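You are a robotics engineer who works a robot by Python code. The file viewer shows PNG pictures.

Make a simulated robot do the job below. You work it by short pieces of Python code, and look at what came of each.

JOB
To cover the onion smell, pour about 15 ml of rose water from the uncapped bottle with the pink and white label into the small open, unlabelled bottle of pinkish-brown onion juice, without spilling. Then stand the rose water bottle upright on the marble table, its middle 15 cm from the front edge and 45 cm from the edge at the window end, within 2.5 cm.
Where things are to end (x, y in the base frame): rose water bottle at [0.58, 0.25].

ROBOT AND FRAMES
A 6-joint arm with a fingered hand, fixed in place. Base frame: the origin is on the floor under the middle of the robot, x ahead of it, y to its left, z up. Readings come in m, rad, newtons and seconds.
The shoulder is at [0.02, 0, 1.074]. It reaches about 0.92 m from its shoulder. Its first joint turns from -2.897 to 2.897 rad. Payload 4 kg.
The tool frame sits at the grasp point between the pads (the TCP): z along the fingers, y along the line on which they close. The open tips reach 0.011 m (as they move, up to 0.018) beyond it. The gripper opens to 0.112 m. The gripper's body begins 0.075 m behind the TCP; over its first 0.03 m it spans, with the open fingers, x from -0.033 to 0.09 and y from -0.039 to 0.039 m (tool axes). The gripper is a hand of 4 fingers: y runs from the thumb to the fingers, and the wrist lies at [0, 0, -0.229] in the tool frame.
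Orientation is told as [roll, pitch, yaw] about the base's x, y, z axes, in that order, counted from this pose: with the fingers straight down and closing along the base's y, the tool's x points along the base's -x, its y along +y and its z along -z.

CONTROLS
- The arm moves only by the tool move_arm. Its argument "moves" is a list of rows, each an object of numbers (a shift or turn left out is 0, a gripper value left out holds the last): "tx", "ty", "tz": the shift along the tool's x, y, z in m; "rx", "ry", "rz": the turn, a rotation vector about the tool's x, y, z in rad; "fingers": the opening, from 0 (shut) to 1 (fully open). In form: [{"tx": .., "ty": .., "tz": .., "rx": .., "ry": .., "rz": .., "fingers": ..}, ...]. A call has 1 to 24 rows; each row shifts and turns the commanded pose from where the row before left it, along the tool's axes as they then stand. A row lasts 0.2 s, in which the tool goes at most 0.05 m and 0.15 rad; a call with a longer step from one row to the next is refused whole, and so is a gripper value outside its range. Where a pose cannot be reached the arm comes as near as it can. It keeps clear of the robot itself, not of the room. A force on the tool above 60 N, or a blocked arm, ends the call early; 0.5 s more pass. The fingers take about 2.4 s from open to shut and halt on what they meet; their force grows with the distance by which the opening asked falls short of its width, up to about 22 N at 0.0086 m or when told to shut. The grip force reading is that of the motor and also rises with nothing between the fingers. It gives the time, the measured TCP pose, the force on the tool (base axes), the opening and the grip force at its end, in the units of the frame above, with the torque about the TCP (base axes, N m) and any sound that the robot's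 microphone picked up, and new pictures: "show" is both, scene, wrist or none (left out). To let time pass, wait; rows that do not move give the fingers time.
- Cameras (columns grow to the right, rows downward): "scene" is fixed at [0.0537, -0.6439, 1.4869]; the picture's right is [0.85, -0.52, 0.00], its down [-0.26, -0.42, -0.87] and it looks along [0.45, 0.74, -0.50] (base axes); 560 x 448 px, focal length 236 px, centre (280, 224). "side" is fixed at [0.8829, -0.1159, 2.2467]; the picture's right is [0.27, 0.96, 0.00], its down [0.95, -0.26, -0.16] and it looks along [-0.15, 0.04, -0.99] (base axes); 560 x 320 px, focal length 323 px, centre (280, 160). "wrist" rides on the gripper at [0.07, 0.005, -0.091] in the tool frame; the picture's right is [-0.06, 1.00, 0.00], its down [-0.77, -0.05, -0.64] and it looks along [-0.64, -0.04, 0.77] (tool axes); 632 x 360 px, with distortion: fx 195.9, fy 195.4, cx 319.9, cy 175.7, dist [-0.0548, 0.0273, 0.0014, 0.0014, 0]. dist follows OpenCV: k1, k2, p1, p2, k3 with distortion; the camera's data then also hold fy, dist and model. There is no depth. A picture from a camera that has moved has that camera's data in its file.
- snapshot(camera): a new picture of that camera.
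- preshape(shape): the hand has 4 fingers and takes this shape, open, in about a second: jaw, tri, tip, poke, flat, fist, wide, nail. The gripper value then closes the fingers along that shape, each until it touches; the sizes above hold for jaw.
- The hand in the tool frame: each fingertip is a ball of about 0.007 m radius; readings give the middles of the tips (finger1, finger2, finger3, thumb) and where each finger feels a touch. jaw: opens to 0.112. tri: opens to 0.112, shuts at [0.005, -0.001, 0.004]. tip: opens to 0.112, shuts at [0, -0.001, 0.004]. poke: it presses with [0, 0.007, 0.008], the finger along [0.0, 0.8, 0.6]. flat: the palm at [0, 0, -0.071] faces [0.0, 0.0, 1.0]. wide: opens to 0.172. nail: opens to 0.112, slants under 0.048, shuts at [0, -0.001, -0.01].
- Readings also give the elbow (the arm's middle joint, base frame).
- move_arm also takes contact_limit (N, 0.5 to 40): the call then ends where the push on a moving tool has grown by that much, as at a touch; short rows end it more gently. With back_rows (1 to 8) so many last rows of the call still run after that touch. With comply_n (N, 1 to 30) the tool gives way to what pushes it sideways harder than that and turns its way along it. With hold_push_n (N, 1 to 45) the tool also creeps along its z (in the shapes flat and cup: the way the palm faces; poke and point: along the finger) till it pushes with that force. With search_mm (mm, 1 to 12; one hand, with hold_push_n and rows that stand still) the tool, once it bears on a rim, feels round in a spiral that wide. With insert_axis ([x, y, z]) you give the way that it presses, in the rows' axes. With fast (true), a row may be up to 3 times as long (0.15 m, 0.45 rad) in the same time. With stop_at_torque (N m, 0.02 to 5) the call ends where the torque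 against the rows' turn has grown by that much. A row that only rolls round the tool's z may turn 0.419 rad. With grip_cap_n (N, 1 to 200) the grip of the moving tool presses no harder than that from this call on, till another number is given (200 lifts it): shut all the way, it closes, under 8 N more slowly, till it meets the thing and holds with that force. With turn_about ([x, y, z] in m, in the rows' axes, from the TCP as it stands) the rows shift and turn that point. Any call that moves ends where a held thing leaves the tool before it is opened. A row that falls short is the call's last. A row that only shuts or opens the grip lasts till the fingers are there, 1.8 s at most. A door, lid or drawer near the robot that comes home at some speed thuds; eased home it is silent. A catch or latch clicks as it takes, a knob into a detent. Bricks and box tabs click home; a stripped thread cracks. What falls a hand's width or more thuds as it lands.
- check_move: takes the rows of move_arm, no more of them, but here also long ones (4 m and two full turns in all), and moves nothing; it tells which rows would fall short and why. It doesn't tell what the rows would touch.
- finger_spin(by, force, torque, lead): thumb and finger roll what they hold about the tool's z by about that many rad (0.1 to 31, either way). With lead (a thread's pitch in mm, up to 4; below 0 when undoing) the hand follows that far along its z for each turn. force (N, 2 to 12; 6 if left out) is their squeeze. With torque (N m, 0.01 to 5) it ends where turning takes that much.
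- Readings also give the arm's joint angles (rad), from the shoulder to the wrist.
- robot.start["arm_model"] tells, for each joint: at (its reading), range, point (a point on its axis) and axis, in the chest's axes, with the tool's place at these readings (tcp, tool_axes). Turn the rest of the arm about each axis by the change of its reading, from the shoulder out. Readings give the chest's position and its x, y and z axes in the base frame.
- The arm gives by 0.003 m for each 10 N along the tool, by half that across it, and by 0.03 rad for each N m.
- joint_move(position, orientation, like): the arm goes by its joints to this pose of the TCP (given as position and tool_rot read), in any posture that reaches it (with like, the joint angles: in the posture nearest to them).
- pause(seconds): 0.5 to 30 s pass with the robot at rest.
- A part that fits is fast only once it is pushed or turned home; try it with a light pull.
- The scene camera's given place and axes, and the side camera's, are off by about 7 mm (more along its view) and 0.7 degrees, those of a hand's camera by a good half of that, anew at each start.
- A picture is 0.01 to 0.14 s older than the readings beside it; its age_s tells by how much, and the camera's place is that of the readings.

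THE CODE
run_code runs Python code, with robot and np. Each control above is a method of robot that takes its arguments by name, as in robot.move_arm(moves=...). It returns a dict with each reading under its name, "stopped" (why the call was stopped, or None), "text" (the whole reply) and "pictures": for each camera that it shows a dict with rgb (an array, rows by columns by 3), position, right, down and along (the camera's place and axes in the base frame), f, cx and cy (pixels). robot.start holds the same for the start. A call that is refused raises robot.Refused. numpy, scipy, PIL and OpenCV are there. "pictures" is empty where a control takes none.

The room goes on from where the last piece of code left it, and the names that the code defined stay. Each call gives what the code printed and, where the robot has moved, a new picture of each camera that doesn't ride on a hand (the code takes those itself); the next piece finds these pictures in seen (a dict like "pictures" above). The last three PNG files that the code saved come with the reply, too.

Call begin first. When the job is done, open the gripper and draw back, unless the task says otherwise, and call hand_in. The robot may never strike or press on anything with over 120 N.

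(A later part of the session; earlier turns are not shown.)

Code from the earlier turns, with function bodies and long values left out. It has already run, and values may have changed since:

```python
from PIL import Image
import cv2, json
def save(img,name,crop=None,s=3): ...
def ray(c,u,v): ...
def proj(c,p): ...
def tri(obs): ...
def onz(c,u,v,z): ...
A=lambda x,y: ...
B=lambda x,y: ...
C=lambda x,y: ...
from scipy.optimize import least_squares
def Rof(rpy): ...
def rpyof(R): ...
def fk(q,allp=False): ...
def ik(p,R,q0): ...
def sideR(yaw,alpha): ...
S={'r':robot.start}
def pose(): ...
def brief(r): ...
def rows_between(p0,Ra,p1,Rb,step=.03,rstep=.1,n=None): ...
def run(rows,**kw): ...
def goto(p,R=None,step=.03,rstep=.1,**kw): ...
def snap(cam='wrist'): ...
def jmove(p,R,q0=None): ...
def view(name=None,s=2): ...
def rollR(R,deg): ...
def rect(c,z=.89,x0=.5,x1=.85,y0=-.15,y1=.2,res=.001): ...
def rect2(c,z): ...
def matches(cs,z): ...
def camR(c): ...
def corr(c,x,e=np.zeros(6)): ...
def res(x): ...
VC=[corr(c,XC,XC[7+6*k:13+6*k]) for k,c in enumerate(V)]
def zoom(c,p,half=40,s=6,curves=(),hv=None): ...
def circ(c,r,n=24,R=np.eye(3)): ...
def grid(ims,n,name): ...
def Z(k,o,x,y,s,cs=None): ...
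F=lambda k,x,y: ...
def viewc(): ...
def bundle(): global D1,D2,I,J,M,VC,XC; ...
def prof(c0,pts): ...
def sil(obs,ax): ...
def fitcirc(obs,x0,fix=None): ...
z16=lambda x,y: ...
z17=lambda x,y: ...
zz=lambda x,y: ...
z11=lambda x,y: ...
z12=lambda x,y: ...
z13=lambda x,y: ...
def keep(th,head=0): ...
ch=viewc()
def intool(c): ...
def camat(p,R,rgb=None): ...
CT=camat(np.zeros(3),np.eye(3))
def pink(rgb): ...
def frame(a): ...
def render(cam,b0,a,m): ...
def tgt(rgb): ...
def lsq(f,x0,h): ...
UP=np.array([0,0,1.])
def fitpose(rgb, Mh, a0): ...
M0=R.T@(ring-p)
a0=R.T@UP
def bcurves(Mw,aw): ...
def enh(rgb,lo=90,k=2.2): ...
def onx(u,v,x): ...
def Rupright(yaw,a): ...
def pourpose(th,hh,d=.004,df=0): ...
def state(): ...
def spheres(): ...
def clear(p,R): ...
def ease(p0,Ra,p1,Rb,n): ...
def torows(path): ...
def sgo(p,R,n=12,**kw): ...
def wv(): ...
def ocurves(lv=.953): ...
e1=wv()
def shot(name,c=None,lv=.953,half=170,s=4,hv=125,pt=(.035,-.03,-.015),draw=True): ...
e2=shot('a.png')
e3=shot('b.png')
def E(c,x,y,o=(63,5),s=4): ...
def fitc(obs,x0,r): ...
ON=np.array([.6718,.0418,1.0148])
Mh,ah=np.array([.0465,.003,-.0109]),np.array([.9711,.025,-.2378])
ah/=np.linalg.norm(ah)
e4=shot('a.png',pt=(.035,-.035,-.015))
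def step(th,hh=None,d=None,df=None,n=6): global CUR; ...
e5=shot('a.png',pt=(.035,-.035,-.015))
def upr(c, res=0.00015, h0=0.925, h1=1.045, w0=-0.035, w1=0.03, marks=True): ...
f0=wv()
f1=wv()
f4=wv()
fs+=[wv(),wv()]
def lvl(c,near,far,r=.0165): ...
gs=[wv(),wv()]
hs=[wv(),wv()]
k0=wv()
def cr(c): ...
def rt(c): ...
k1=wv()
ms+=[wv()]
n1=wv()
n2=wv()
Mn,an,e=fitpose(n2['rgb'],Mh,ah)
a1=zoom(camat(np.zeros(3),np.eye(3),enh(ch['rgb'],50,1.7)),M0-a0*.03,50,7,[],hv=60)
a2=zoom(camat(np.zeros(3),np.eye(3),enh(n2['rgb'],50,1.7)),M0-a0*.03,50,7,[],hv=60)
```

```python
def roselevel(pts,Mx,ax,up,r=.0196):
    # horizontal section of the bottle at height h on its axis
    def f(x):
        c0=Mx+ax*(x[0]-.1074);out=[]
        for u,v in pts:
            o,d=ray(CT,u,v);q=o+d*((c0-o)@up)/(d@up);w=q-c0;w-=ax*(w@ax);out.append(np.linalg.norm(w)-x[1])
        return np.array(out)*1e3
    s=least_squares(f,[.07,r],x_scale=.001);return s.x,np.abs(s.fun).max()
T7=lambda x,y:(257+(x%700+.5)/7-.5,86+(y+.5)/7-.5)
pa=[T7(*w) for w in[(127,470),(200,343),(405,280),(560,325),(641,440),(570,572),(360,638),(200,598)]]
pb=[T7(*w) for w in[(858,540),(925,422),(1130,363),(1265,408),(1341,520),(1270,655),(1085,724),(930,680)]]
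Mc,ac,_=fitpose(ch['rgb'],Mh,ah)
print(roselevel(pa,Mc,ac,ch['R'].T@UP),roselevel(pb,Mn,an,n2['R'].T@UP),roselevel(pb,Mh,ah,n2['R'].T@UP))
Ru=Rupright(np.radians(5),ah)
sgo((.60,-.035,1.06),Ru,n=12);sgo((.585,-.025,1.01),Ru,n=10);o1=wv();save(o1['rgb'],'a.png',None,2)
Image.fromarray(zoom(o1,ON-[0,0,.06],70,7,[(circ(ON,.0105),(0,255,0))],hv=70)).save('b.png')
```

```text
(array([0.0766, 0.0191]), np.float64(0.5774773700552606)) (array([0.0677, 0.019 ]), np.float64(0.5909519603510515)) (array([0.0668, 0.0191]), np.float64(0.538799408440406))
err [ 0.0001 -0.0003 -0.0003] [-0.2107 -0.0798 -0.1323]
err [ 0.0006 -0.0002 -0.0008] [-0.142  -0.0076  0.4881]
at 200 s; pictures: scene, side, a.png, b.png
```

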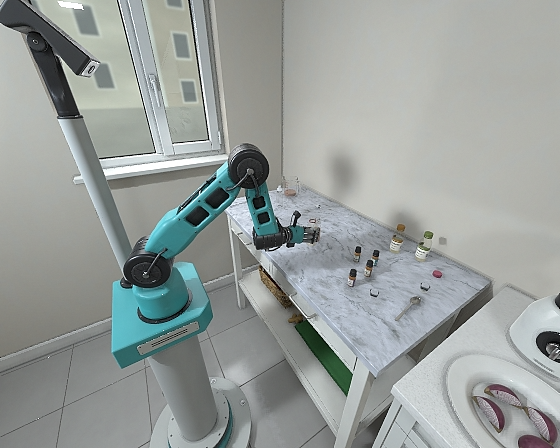

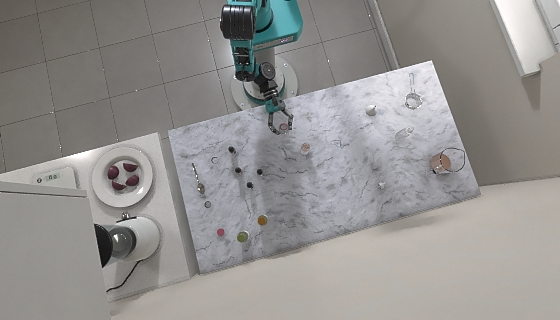

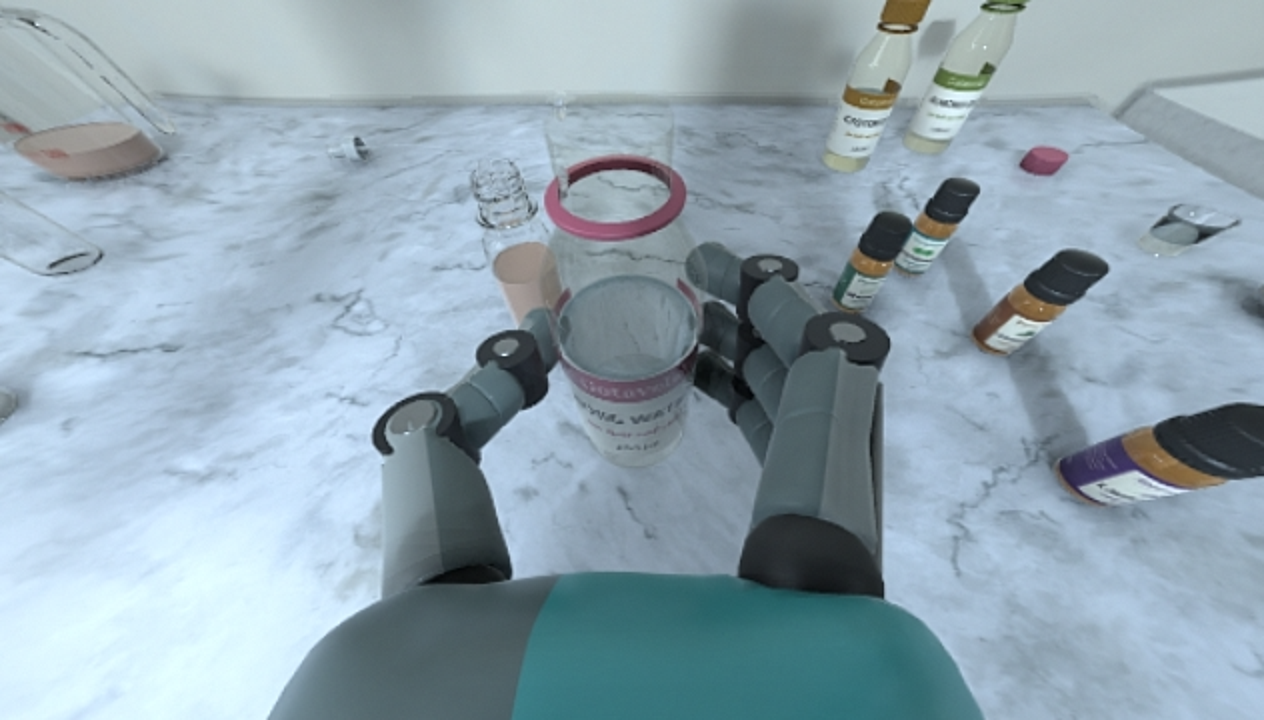

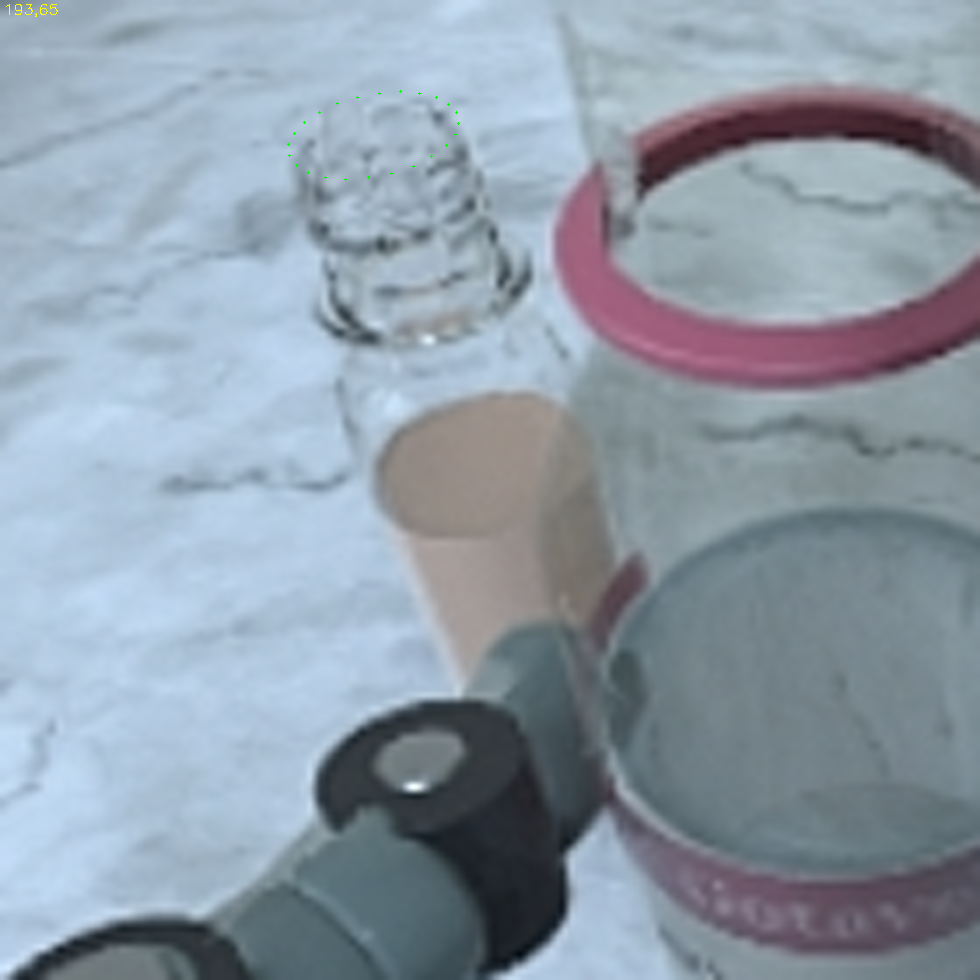

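```python
sgo((.585,-.025,1.04),Ru,n=6)
Ru2=Rupright(np.radians(-5),ah)
sgo((.585,-.06,1.04),Ru2,n=10);sgo((.585,-.06,1.0),Ru2,n=8);o2=wv();save(o2['rgb'],'a.png',None,2)
def rt(c): return cv2.resize(rect(c,.9008,.62,.76,-.02,.12,.0004)[:350,:350],None,fx=1.4,fy=1.4)
grid([rt(c) for c in (VC[11],e1,k0,ms[-1],n1,o2)],3,'b.png')
Image.fromarray(zoom(o2,ON-[0,0,.06],70,7,[(circ(ON,.0105),(0,255,0))],hv=70)).save('c.png')
```

```text
err [0.0008 0.0016 0.0007] [ 0.0955  0.2151 -0.061 ]
err [-0.0015 -0.0009  0.0003] [ 0.0663 -0.0922 -0.2511]
err [-0.0009 -0.0003 -0.0003] [ 0.0938 -0.0916  0.0894]
at 206 s; pictures: scene, side, a.png, b.png, c.png
```

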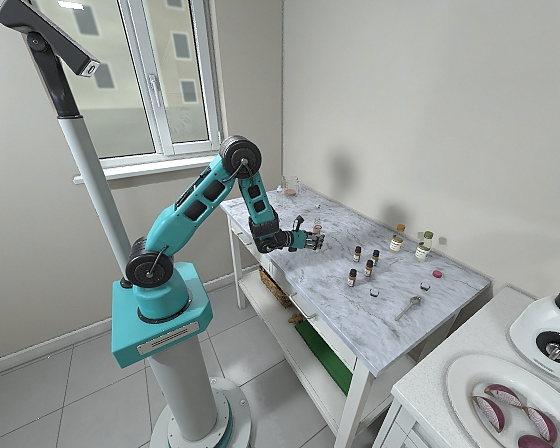

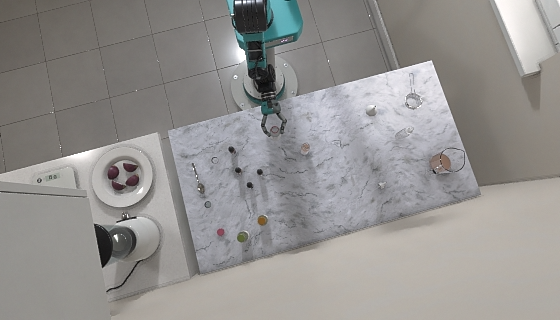

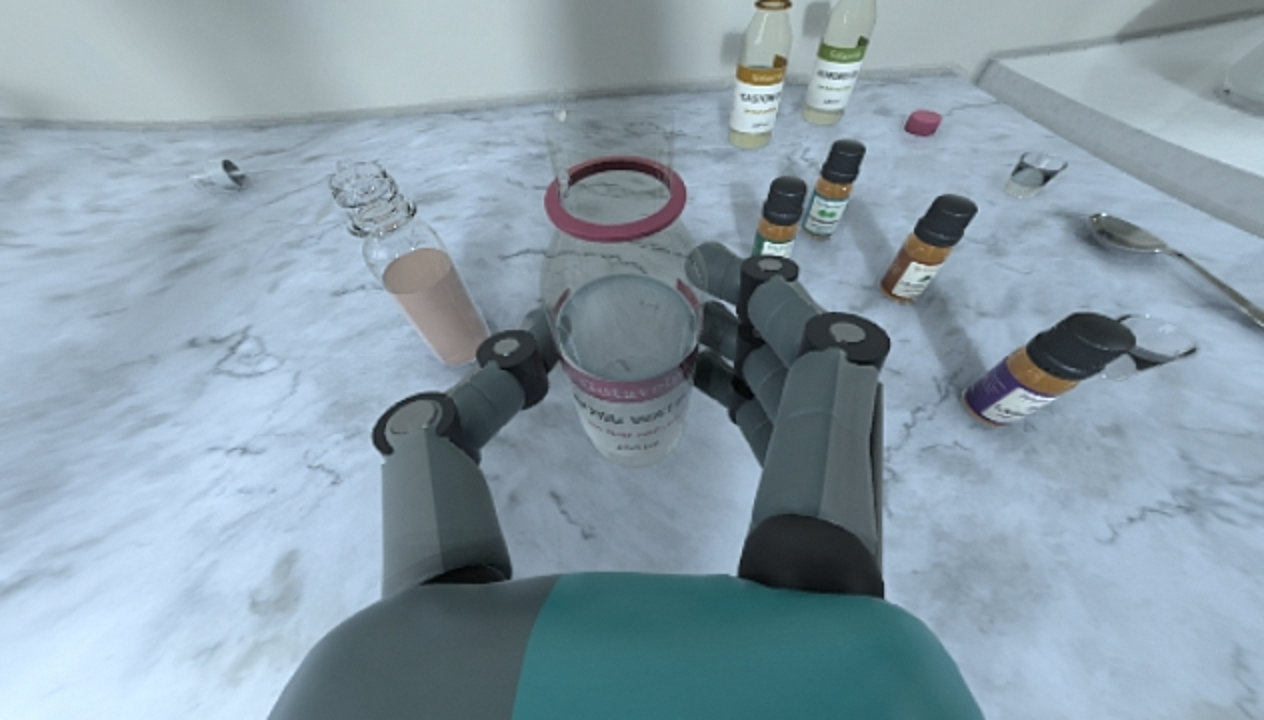

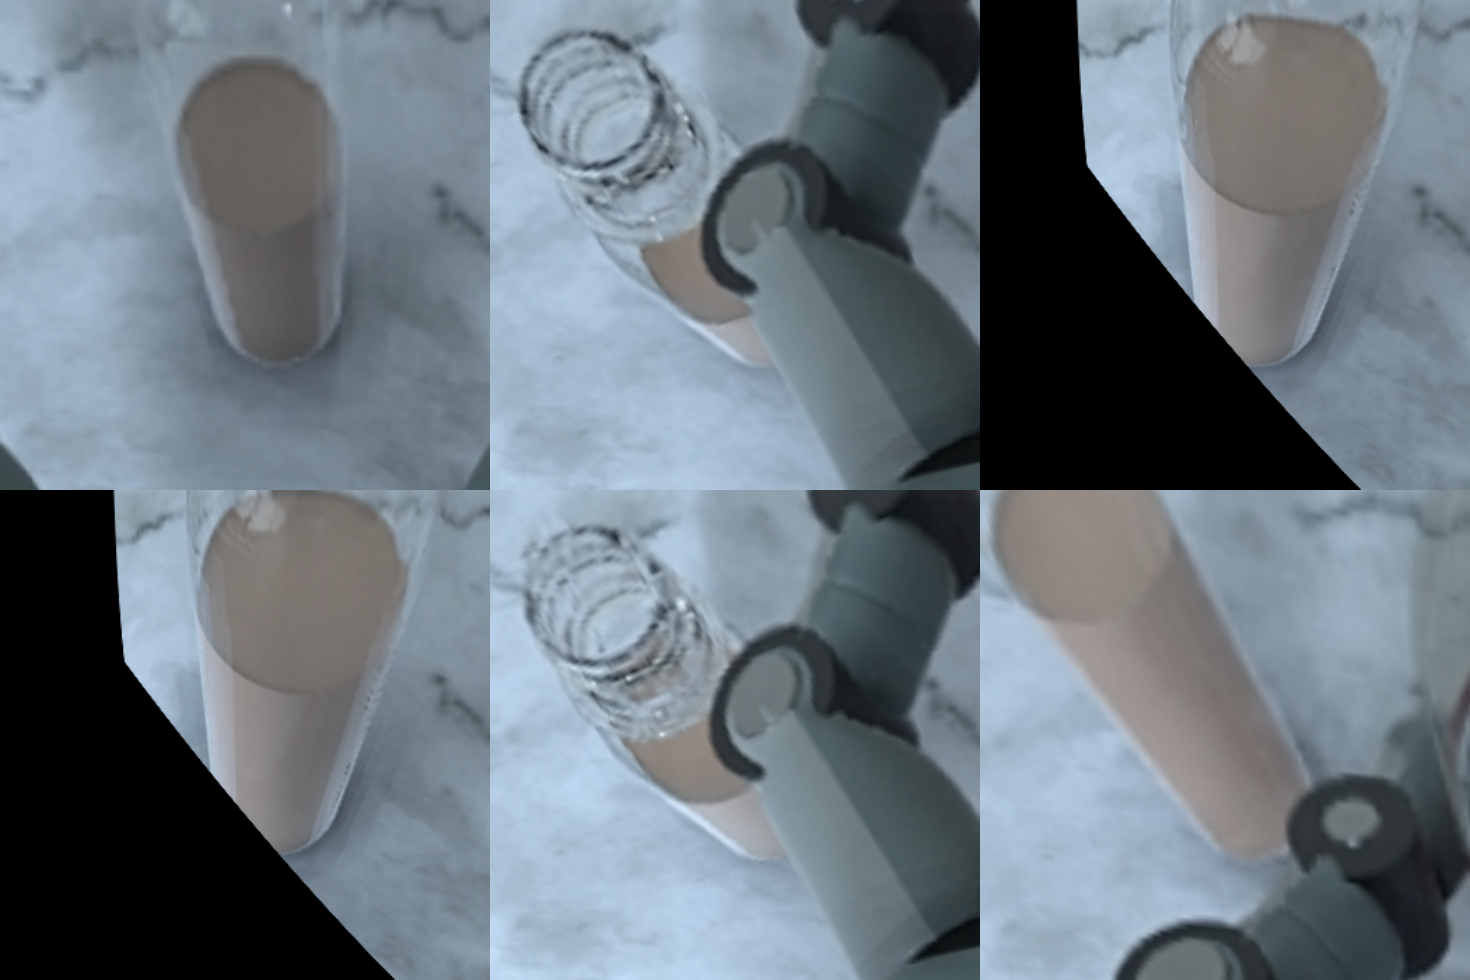

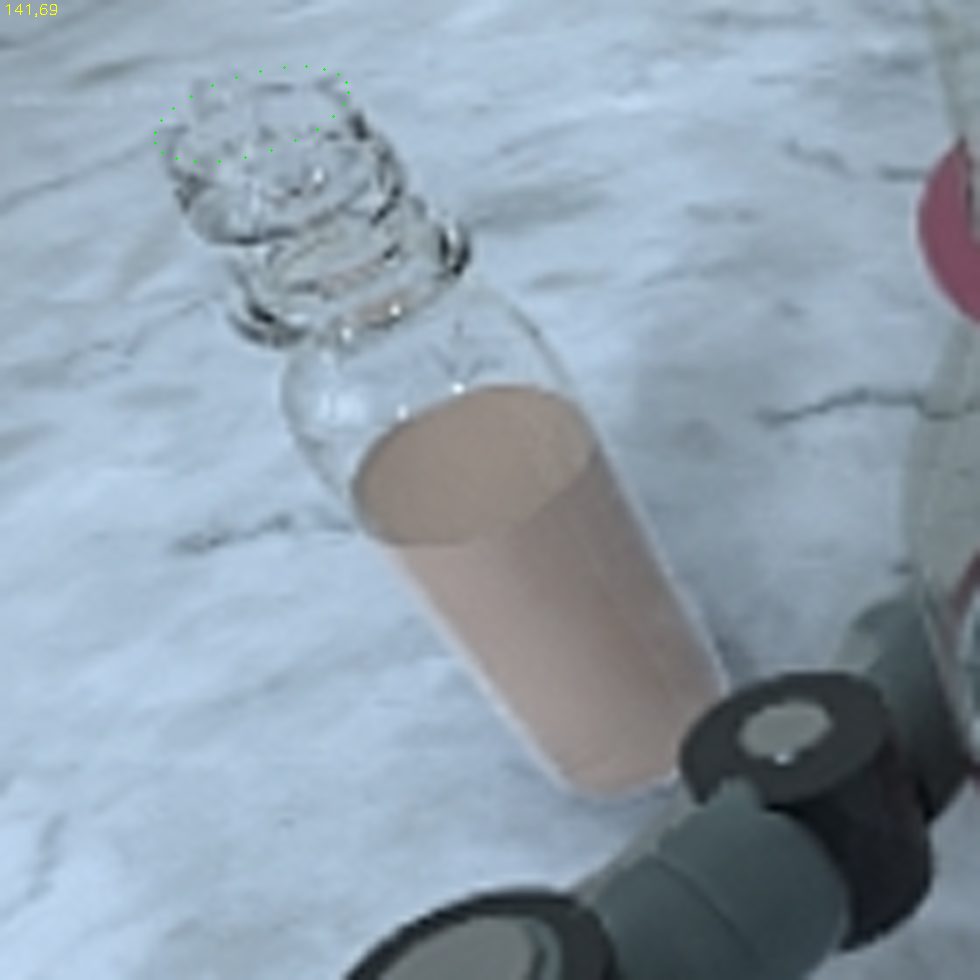

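```python
from scipy.ndimage import map_coordinates, gaussian_filter1d
def autolevel(c,z0=.944,z1=.978):
    n=ON-c['position'];n[2]=0;n/=np.linalg.norm(n);rt_=np.cross(n,UP)
    t=np.radians(np.linspace(-55,35,40));zs=np.arange(z0,z1,.0001)
    base=np.array([*ON[:2],0])+.0165*(-np.outer(np.cos(t),n)+np.outer(np.sin(t),rt_))
    pts=(base[None]+zs[:,None,None]*UP).reshape(-1,3);uv=proj(c,pts)
    g=map_coordinates(c['rgb'].astype(float).mean(2),[uv[:,1],uv[:,0]],order=1).reshape(len(zs),-1).mean(1)
    d=gaussian_filter1d(g,6,order=1);k=d.argmin();return round(zs[k]*1e3,1),round(-d[k],2)
print([autolevel(c) for c in (e3,e4,e5,f0,f1,f4)]);print([autolevel(c) for c in fs+gs+hs]);print([autolevel(c) for c in [k0,k1]+ms+[o1,o2]],[autolevel(VC[k]) for k in(10,11,12)])
Mh,ah=np.array([.0461,.003,-.0116]),np.array([.968,.022,-.25]);ah/=np.linalg.norm(ah)
sgo((.59,-.06,1.07),Ru2,n=8)
sgo(*pourpose(0,.12,.06),n=14);sgo(*pourpose(25,.09,.04),n=10);sgo(*pourpose(50,.05,.015),n=12);sgo(*pourpose(62,.022,.004),n=10)
CUR=[62,.022,.004,0];print(state());q1=shot('a.png',lv=.9635,pt=(.035,-.035,-.015));print(fitpose(q1['rgb'],Mh,ah),autolevel(q1))
```

```text
[(np.float64(949.7), np.float64(1.55)), (np.float64(951.2), np.float64(1.23)), (np.float64(951.3), np.float64(1.33)), (np.float64(951.2), np.float64(1.26)), (np.float64(951.9), np.float64(1.32)), (np.float64(952.5), np.float64(1.36))]
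[(np.float64(953.9), np.float64(1.33)), (np.float64(952.2), np.float64(0.98)), (np.float64(952.4), np.float64(0.97)), (np.float64(953.1), np.float64(0.97)), (np.float64(953.8), np.float64(1.06)), (np.float64(953.9), np.float64(0.4)), (np.float64(954.5), np.float64(0.41)), (np.float64(957.6), np.float64(0.46)), (np.float64(958.8), np.float64(0.46)), (np.float64(961.7), np.float64(0.82)), (np.float64(962.0), np.float64(0.84)), (np.float64(962.7), np.float64(0.82)), (np.float64(964.2), np.float64(0.86))]
[(np.float64(963.2), np.float64(1.25)), (np.float64(965.3), np.float64(0.96)), (np.float64(962.0), np.float64(0.75)), (np.float64(962.9), np.float64(0.79)), (np.float64(962.9), np.float64(0.94)), (np.float64(962.9), np.float64(0.85)), (np.float64(963.5), np.float64(1.17)), (np.float64(960.9), np.float64(0.52)), (np.float64(960.6), np.float64(0.25))] [(np.float64(959.0), np.float64(0.0)), (np.float64(951.7), np.float64(0.14)), (np.float64(950.5), np.float64(0.29))]
err [ 0.0023  0.0001 -0.0007] [ 0.1203 -0.0339  0.1433]
err [-0.0018 -0.0015 -0.0001] [-0.0208  0.1202 -0.2207]
err [-0.0005  0.0002 -0.0009] [ 0.1267 -0.0612 -0.0758]
err [ 0.0016 -0.0007  0.0016] [-0.3858 -0.0541 -0.0536]
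err [-0.0019  0.0014 -0.0004] [0.1844 0.2978 0.1204]
{'th': np.float64(61.77), 'u': np.float64(-2.3), 'f': np.float64(-1.6), 'h': np.float64(21.9)}
(array([ 0.0458,  0.0031, -0.0133]), array([ 0.9622,  0.021 , -0.2717]), 317.5632629394531) (np.float64(959.6), np.float64(1.11))
at 218 s; pictures: scene, side, a.png
```

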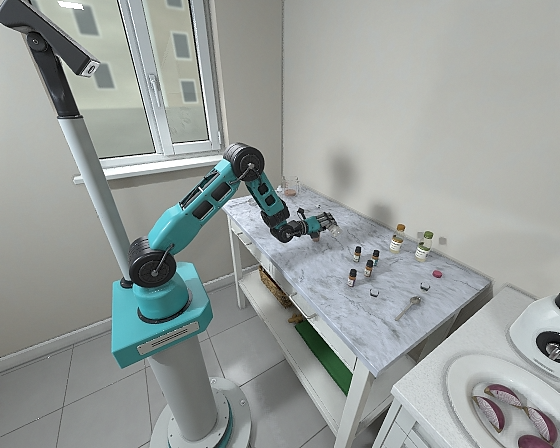

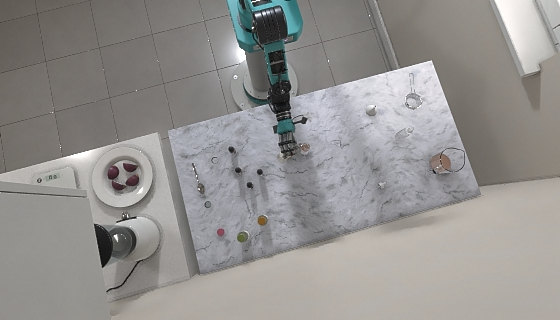

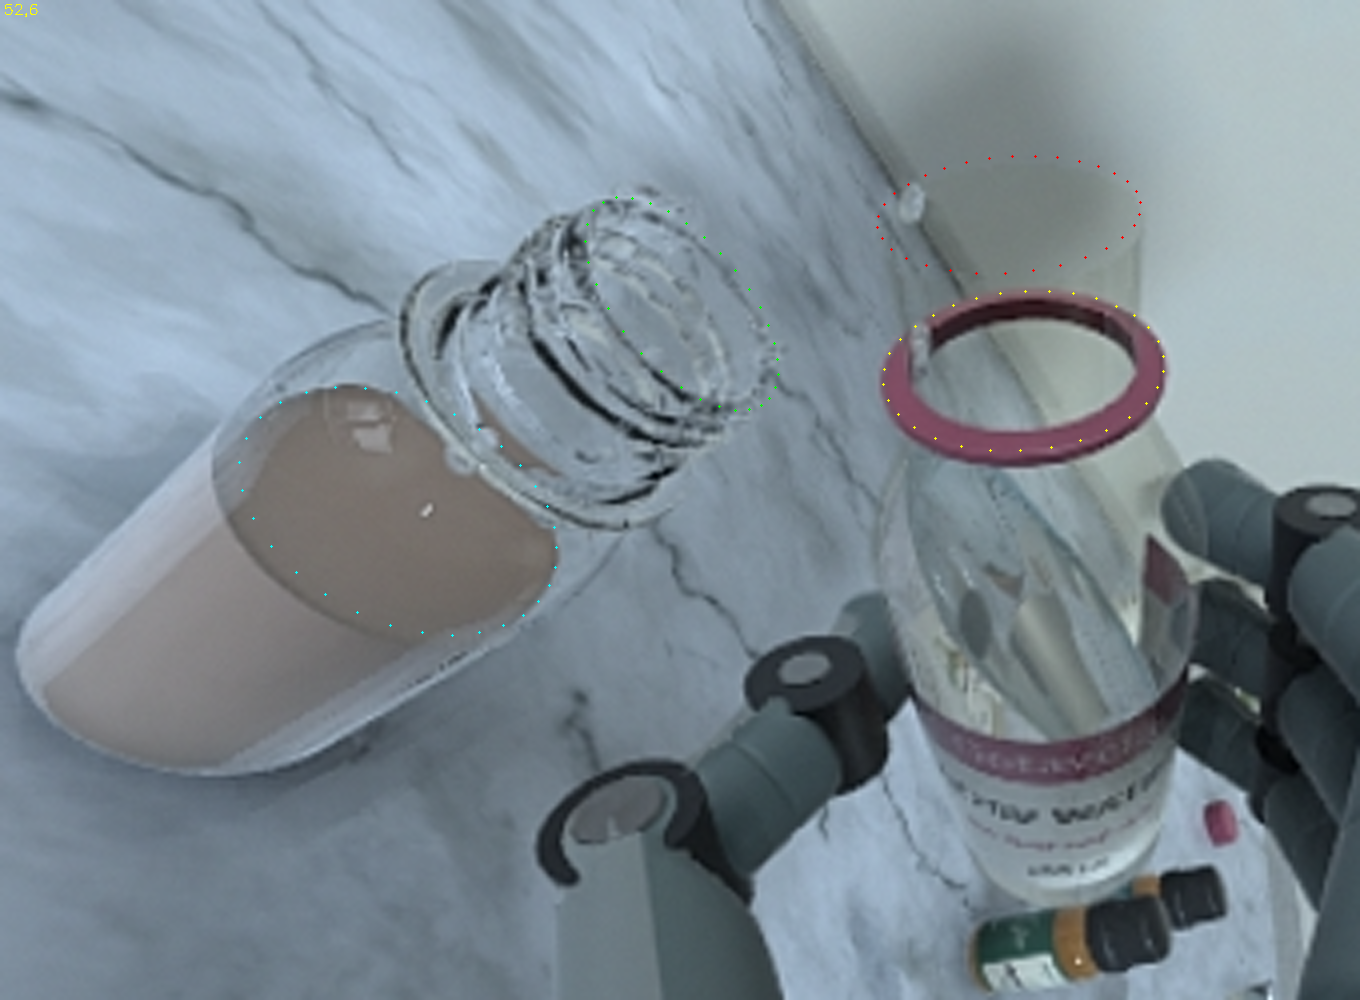

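```python
def profile(c,z0,z1,r=.0165,a0=-25,a1=25):
    n=ON-c['position'];n[2]=0;n/=np.linalg.norm(n);rt_=np.cross(n,UP)
    t=np.radians(np.linspace(a0,a1,30));zs=np.arange(z0,z1,.0001)
    base=np.array([*ON[:2],0])+r*(-np.outer(np.cos(t),n)+np.outer(np.sin(t),rt_))
    uv=proj(c,(base[None]+zs[:,None,None]*UP).reshape(-1,3))
    return zs,np.stack([map_coordinates(c['rgb'][...,k].astype(float),[uv[:,1],uv[:,0]],order=1).reshape(len(zs),-1).mean(1) for k in range(3)],1)
def foot(c):
    zs,g=profile(c,.89,.915);d=gaussian_filter1d(g[:,0]-g[:,2],8,order=1);return round(zs[d.argmax()]*1e3,1)
def neck(c):
    zs,g=profile(c,1.0,1.012,.012,-25,25);return round(zs[gaussian_filter1d(g.mean(1),3).argmin()]*1e3,1)
for nm,c in dict(e2=e2,e3=e3,e4=e4,e5=e5,f0=f0,f1=f1,f4=f4,k0=k0,k1=k1,m0=ms[0],m2=ms[2],m4=ms[4],q1=q1).items():
    l=autolevel(c)[0];print(nm,l,foot(c),neck(c),round(l-foot(c),1),round(l-neck(c),1))
```

```text
e2 949.2 901.2 1010.2 48.0 -61.0
e3 949.7 901.4 1009.2 48.3 -59.5
e4 951.2 903.1 1008.9 48.1 -57.7
e5 951.3 903.0 1008.9 48.3 -57.6
f0 951.2 902.9 1008.8 48.3 -57.6
f1 951.9 903.4 1008.8 48.5 -56.9
f4 952.5 904.6 1010.0 47.9 -57.5
k0 963.2 902.4 1008.6 60.8 -45.4
k1 965.3 905.1 1009.8 60.2 -44.5
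m0 962.0 903.6 1008.5 58.4 -46.5
m2 962.9 890.0 1008.8 72.9 -45.9
m4 963.5 903.4 1009.2 60.1 -45.7
q1 959.6 898.0 1007.6 61.6 -48.0
at 218 s; pictures: none, as the robot has not moved
```

```python
Mh,ah=np.array([.0458,.0031,-.0129]),np.array([.9635,.022,-.267]);ah/=np.linalg.norm(ah)
sgo(*pourpose(70,.011,.002,-.001),n=10);CUR=[70,.011,.002,-.001];print(state())
step(76.5,.0075,.001,-.001,n=8);S['r']=robot.pause(seconds=.7)
q2=wv();print(state(),fitpose(q2['rgb'],Mh,ah),autolevel(q2)[0]-neck(q2),clear(*pose()))
grid([upr(c,res=.00006,w0=-.02,w1=.026,h0=.995) for c in [k1,q2]],2,'b.png')
```

```text
err [ 0.0013 -0.0005 -0.0008] [ 0.1749 -0.4212 -0.0934]
{'th': np.float64(69.9), 'u': np.float64(-2.7), 'f': np.float64(0.1), 'h': np.float64(10.3)}
{'th': np.float64(76.52), 'u': np.float64(-2.2), 'f': np.float64(-0.7), 'h': np.float64(7.2)} [0.1, -0.6, -0.8] []
{'th': np.float64(76.52), 'u': np.float64(-2.3), 'f': np.float64(-0.7), 'h': np.float64(7.3)} (array([ 0.0457,  0.0031, -0.0132]), array([ 0.9627,  0.0156, -0.2701]), 226.17984008789062) -45.799999999999955 (np.float64(0.0253), np.float64(0.0024), np.float64(0.958))
at 224 s; pictures: scene, side, b.png
```

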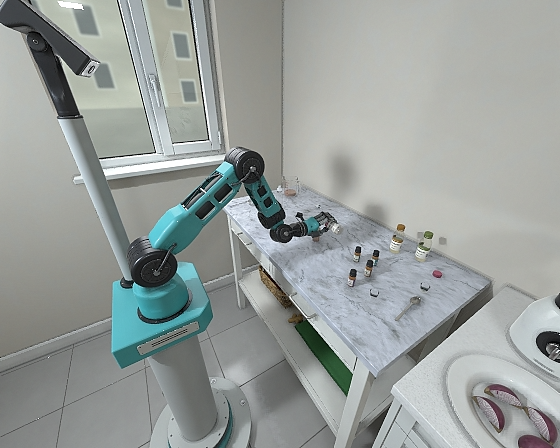

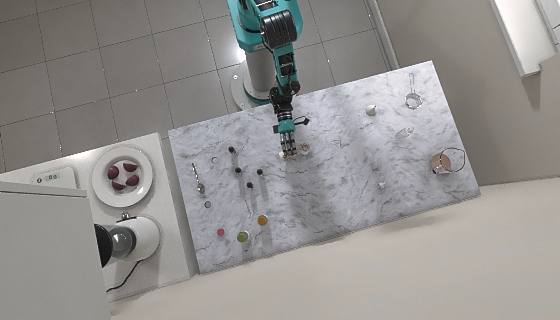

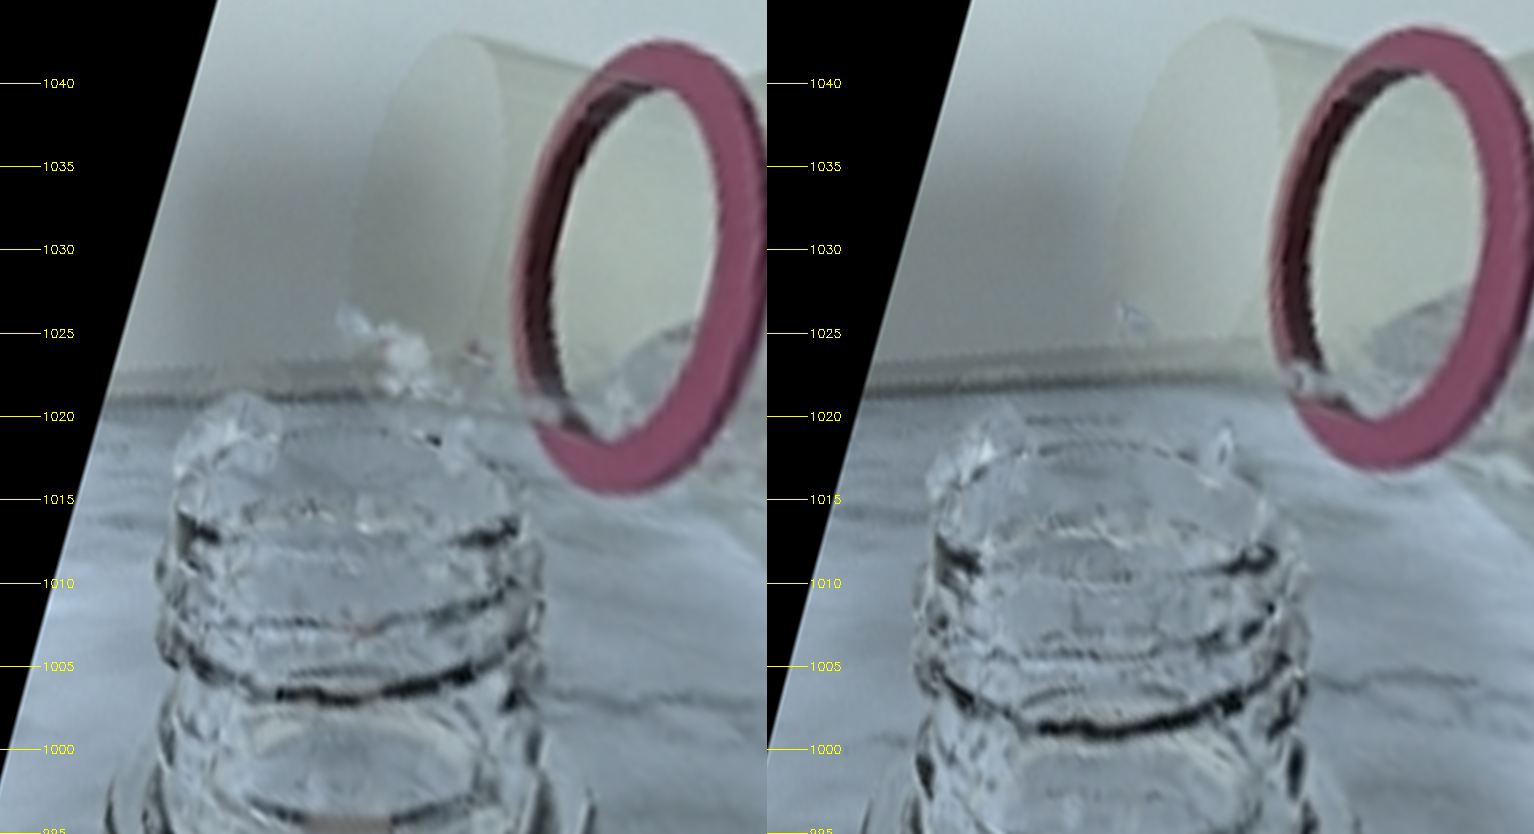

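```python
step(78.3,.0056,.0003,-.0015,n=5)
step(80.7,.0056,.0003,-.0015,n=5);t0=S['r']['time'];ps=[]
for i in range(10):
    c=wv();ps.append(c);rise=autolevel(c,.958,.978)[0]-neck(c)+57.5;print(round(S['r']['time']-t0,1),round(rise,1))
    if rise>=16.3 or S['r']['time']-t0>3.5:break
    S['r']=robot.pause(seconds=.5)
step(75.5,.0078,.0003,-.0015,n=4);S['r']=robot.pause(seconds=1);c=wv();ps.append(c);print(autolevel(c,.958,.978)[0]-neck(c)+57.5)
sel=ps if len(ps)<=5 else [ps[i] for i in np.linspace(0,len(ps)-1,5).round().astype(int)]
grid([upr(c,w0=-.022,w1=.026,h0=.92) for c in sel],5,'a.png');save(c['rgb'],'c.png',None,2)
```

```text
{'th': np.float64(77.96), 'u': np.float64(-1.8), 'f': np.float64(-1.1), 'h': np.float64(4.8)} [-0.7, 0.1, -0.1] []
{'th': np.float64(80.8), 'u': np.float64(-1.6), 'f': np.float64(-0.5), 'h': np.float64(5.6)} [-0.6, -0.8, -1.4] []
0.0 13.9
0.9 16.7
{'th': np.float64(75.55), 'u': np.float64(-1.8), 'f': np.float64(-0.1), 'h': np.float64(6.6)} [0.8, 0.2, -1.5] []
18.0
at 230 s; pictures: scene, side, a.png, c.png
```

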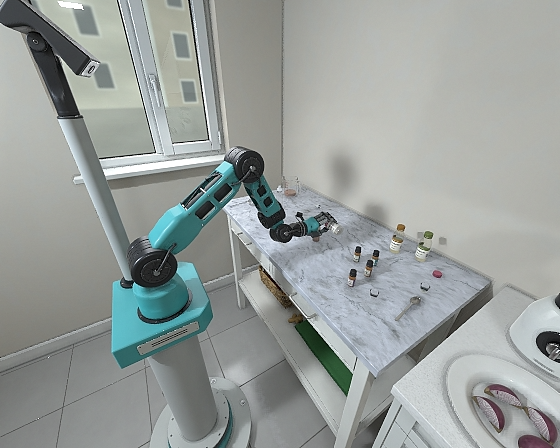

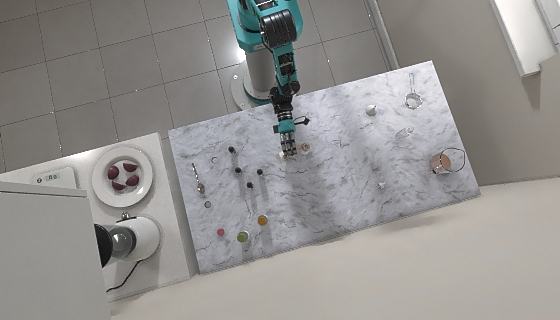

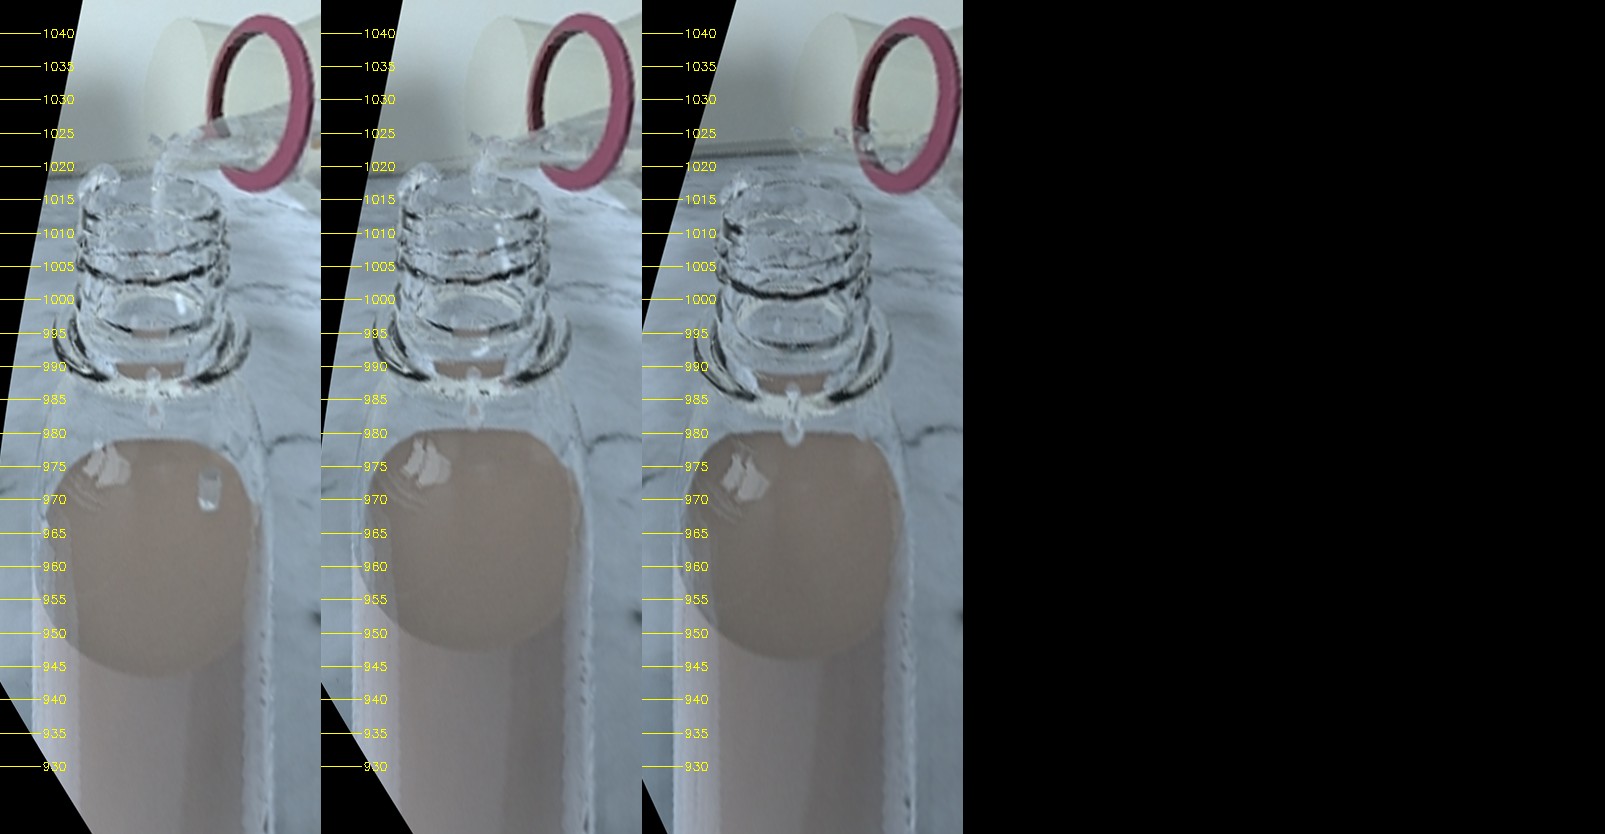

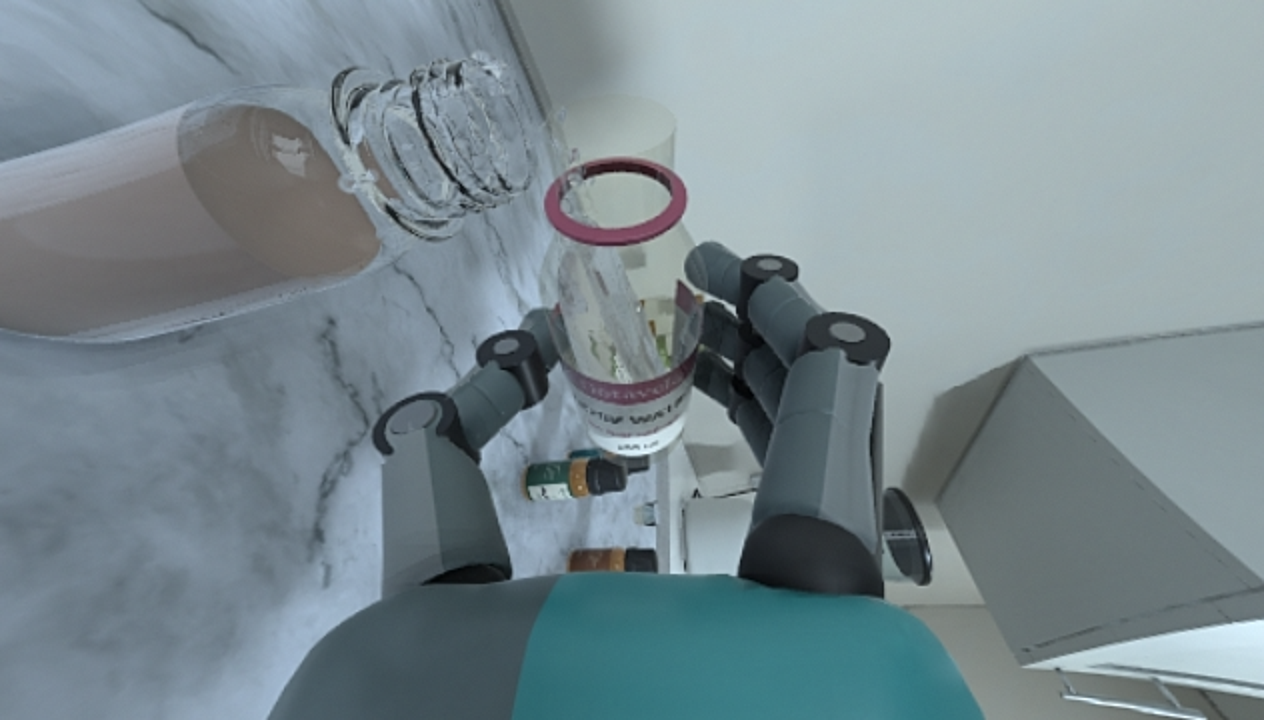

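```python
step(70,.011,.002,-.001,n=6);c=wv();print(autolevel(c,.958,.978)[0]-neck(c)+57.5,autolevel(c,.958,.978)[0]-foot(c)-48.2)
step(65,.014,.003,0,n=6);c=wv();print(autolevel(c,.958,.978)[0]-neck(c)+57.5,autolevel(c,.958,.978)[0]-foot(c)-48.2)
step(58,.028,.003,0,n=8);step(45,.055,.015,0,n=10);step(25,.09,.04,0,n=10)
step(0,.12,.06,0,n=12);S['r']=robot.pause(seconds=3);n3=wv()
Mn,an,e=fitpose(n3['rgb'],Mh,ah);print(Mn,an,e,S['r']['touch'])
a1=zoom(camat(np.zeros(3),np.eye(3),enh(n2['rgb'],50,1.7)),M0-a0*.03,50,7,[],hv=60)
a2=zoom(camat(np.zeros(3),np.eye(3),enh(n3['rgb'],50,1.7)),M0-a0*.03,50,7,[],hv=60)
grid([a1,a2],2,'a.png')
Image.fromarray(zoom(camat(np.zeros(3),np.eye(3),enh(n3['rgb'],50,1.7)),M0-a0*.02,55,5,bcurves(Mn,an)[:3],hv=110)).save('b.png')
```

```text
{'th': np.float64(69.83), 'u': np.float64(-3.1), 'f': np.float64(-0.2), 'h': np.float64(11.7)} [-0.1, 0.2, -1.4] []
16.700000000000045 16.40000000000002
{'th': np.float64(65.17), 'u': np.float64(-4.6), 'f': np.float64(1.0), 'h': np.float64(13.4)} [-0.7, 0.3, -0.3] []
17.300000000000068 16.40000000000002
{'th': np.float64(58.12), 'u': np.float64(-4.1), 'f': np.float64(1.0), 'h': np.float64(27.1)} [0.1, -0.5, -1.3] []
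{'th': np.float64(45.34), 'u': np.float64(-15.7), 'f': np.float64(-0.0), 'h': np.float64(53.8)} [-0.1, 0.2, -0.8] []
{'th': np.float64(24.98), 'u': np.float64(-41.6), 'f': np.float64(0.7), 'h': np.float64(90.1)} [1.1, -0.1, -1.7] []
{'th': np.float64(0.25), 'u': np.float64(-73.5), 'f': np.float64(-11.0), 'h': np.float64(119.3)} [0.2, -0.5, 0.0] []
[ 0.0454  0.0031 -0.014 ] [ 0.9584  0.0382 -0.2828] 364.12060546875 [[0.0193, 0.0191, 0.0027], [0.0001, 0.0209, 0.003], [-0.019, 0.0205, 0.0053], [0.0001, -0.0202, 0.0011]]
at 245 s; pictures: scene, side, a.png, b.png
```

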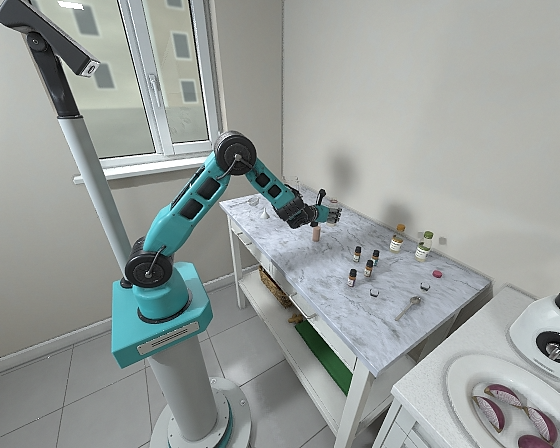

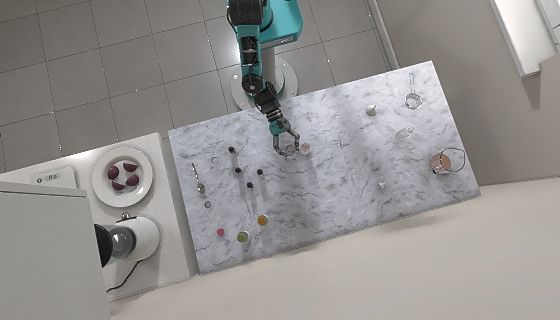

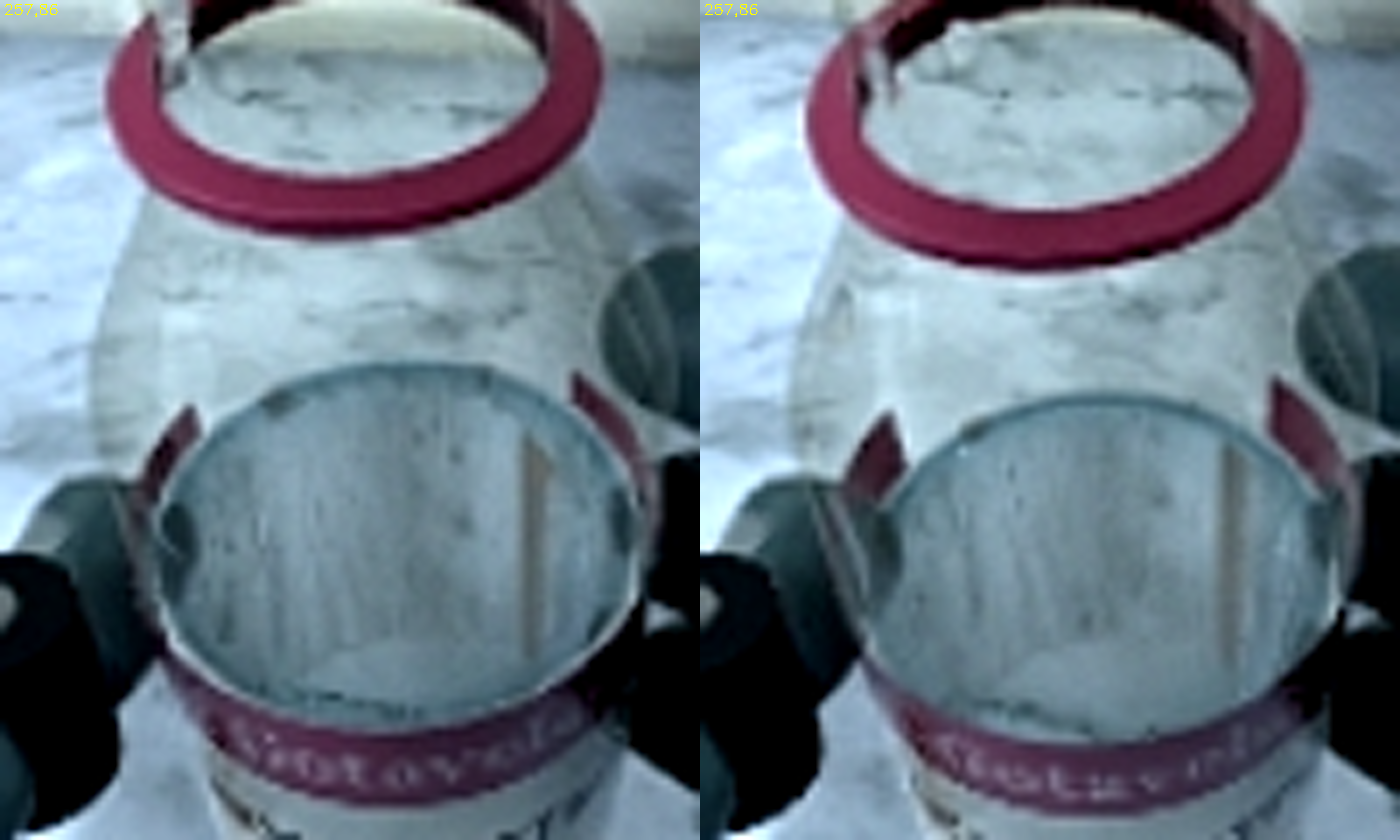

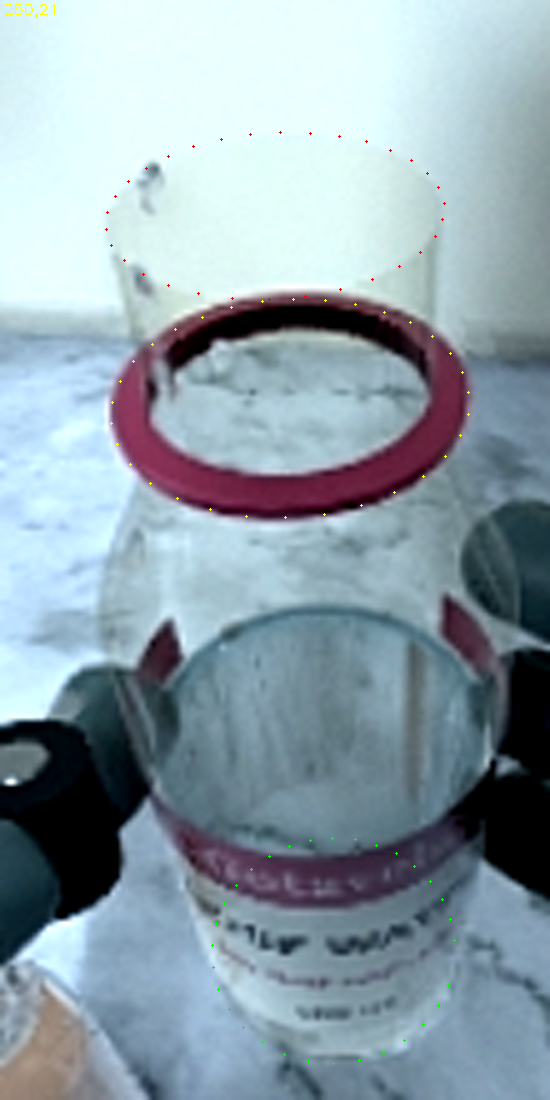

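```python
pc_=[T7(*w) for w in[(900,490),(975,428),(1115,394),(1240,428),(1310,490)]]
def rl(pts,Mx,ax,up,r=.0191):
    def f(x):
        c0=Mx+ax*(x[0]-.1074);out=[]
        for u,v in pts:
            o,d=ray(CT,u,v);q=o+d*((c0-o)@up)/(d@up);w=q-c0;w-=ax*(w@ax);out.append(np.linalg.norm(w)-r)
        return np.array(out)*1e3
    return least_squares(f,[.07],x_scale=.001).x
Mh,ah=np.array([.0454,.0031,-.014]),np.array([.9588,.027,-.2828]);ah/=np.linalg.norm(ah)
print(rl(pa[:5],Mc,ac,ch['R'].T@UP),rl(pc_,Mh,ah,n3['R'].T@UP))
def placepose(h,yaw=24):
    R=Rupright(np.radians(yaw),ah);return np.array([.58,.25,.9008+h])-R@(Mh-ah*.1074),R
q=S['r']['joint angles']
for p,R in [((.60,-.03,1.11),Rupright(np.radians(3),ah)),placepose(.14),placepose(.03),placepose(0)]:
    q,e=ik(np.array(p),R,q);print(p,q,e)
sgo((.60,-.03,1.11),Rupright(np.radians(3),ah),n=12)
sgo(*placepose(.14),n=22)
sgo(*placepose(.04),n=12);c=wv();save(c['rgb'],'a.png',None,2);print(fitpose(c['rgb'],Mh,ah));brief(S['r'])
```

```text
[0.0766] [0.0637]
(0.6, -0.03, 1.11) [ 0.1768  0.3996  0.      2.2375 -0.3023 -0.7492  1.2675] 5.4246126192735543e-14
[0.5798 0.2519 1.1006] [-0.4293  0.4646  0.      2.137   0.0135 -0.7442  1.5548] 4.963112591163967e-10
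[0.5798 0.2519 0.9906] [-0.4313  0.7284  0.      2.1729  0.0235 -1.0438  1.5665] 8.672326808819019e-13
[0.5798 0.2519 0.9606] [-0.4324  0.8067  0.      2.1637  0.0292 -1.1129  1.5727] 1.7149174093408446e-12
err [ 0.0001 -0.0008 -0.002 ] [-0.302  -0.2389  0.2301]
err [0.0031 0.0007 0.0026] [-0.1036  0.056  -0.2402]
err [-0.0012  0.001   0.0007] [-0.0467 -0.0434 -0.3549]
(array([ 0.0452,  0.0032, -0.0149]), array([ 0.954 ,  0.0349, -0.2979]), 327.9648132324219)
{'time': 255.6, 'position': [0.5786, 0.2529, 1.0013], 'tool_rot': [0.099, 1.283, -2.626], 'wrist_force': [0.3, 0.9, -0.3], 'ft_torque': [-0.01, 0.02, 0.01], 'grip_width': 0.0351, 'grip_force': 11.8, 'joint angles': [-0.44, 0.702, 0.0, 2.176, 0.045, -1.019, 1.588], 'stopped': None}
at 256 s; pictures: scene, side, a.png
```

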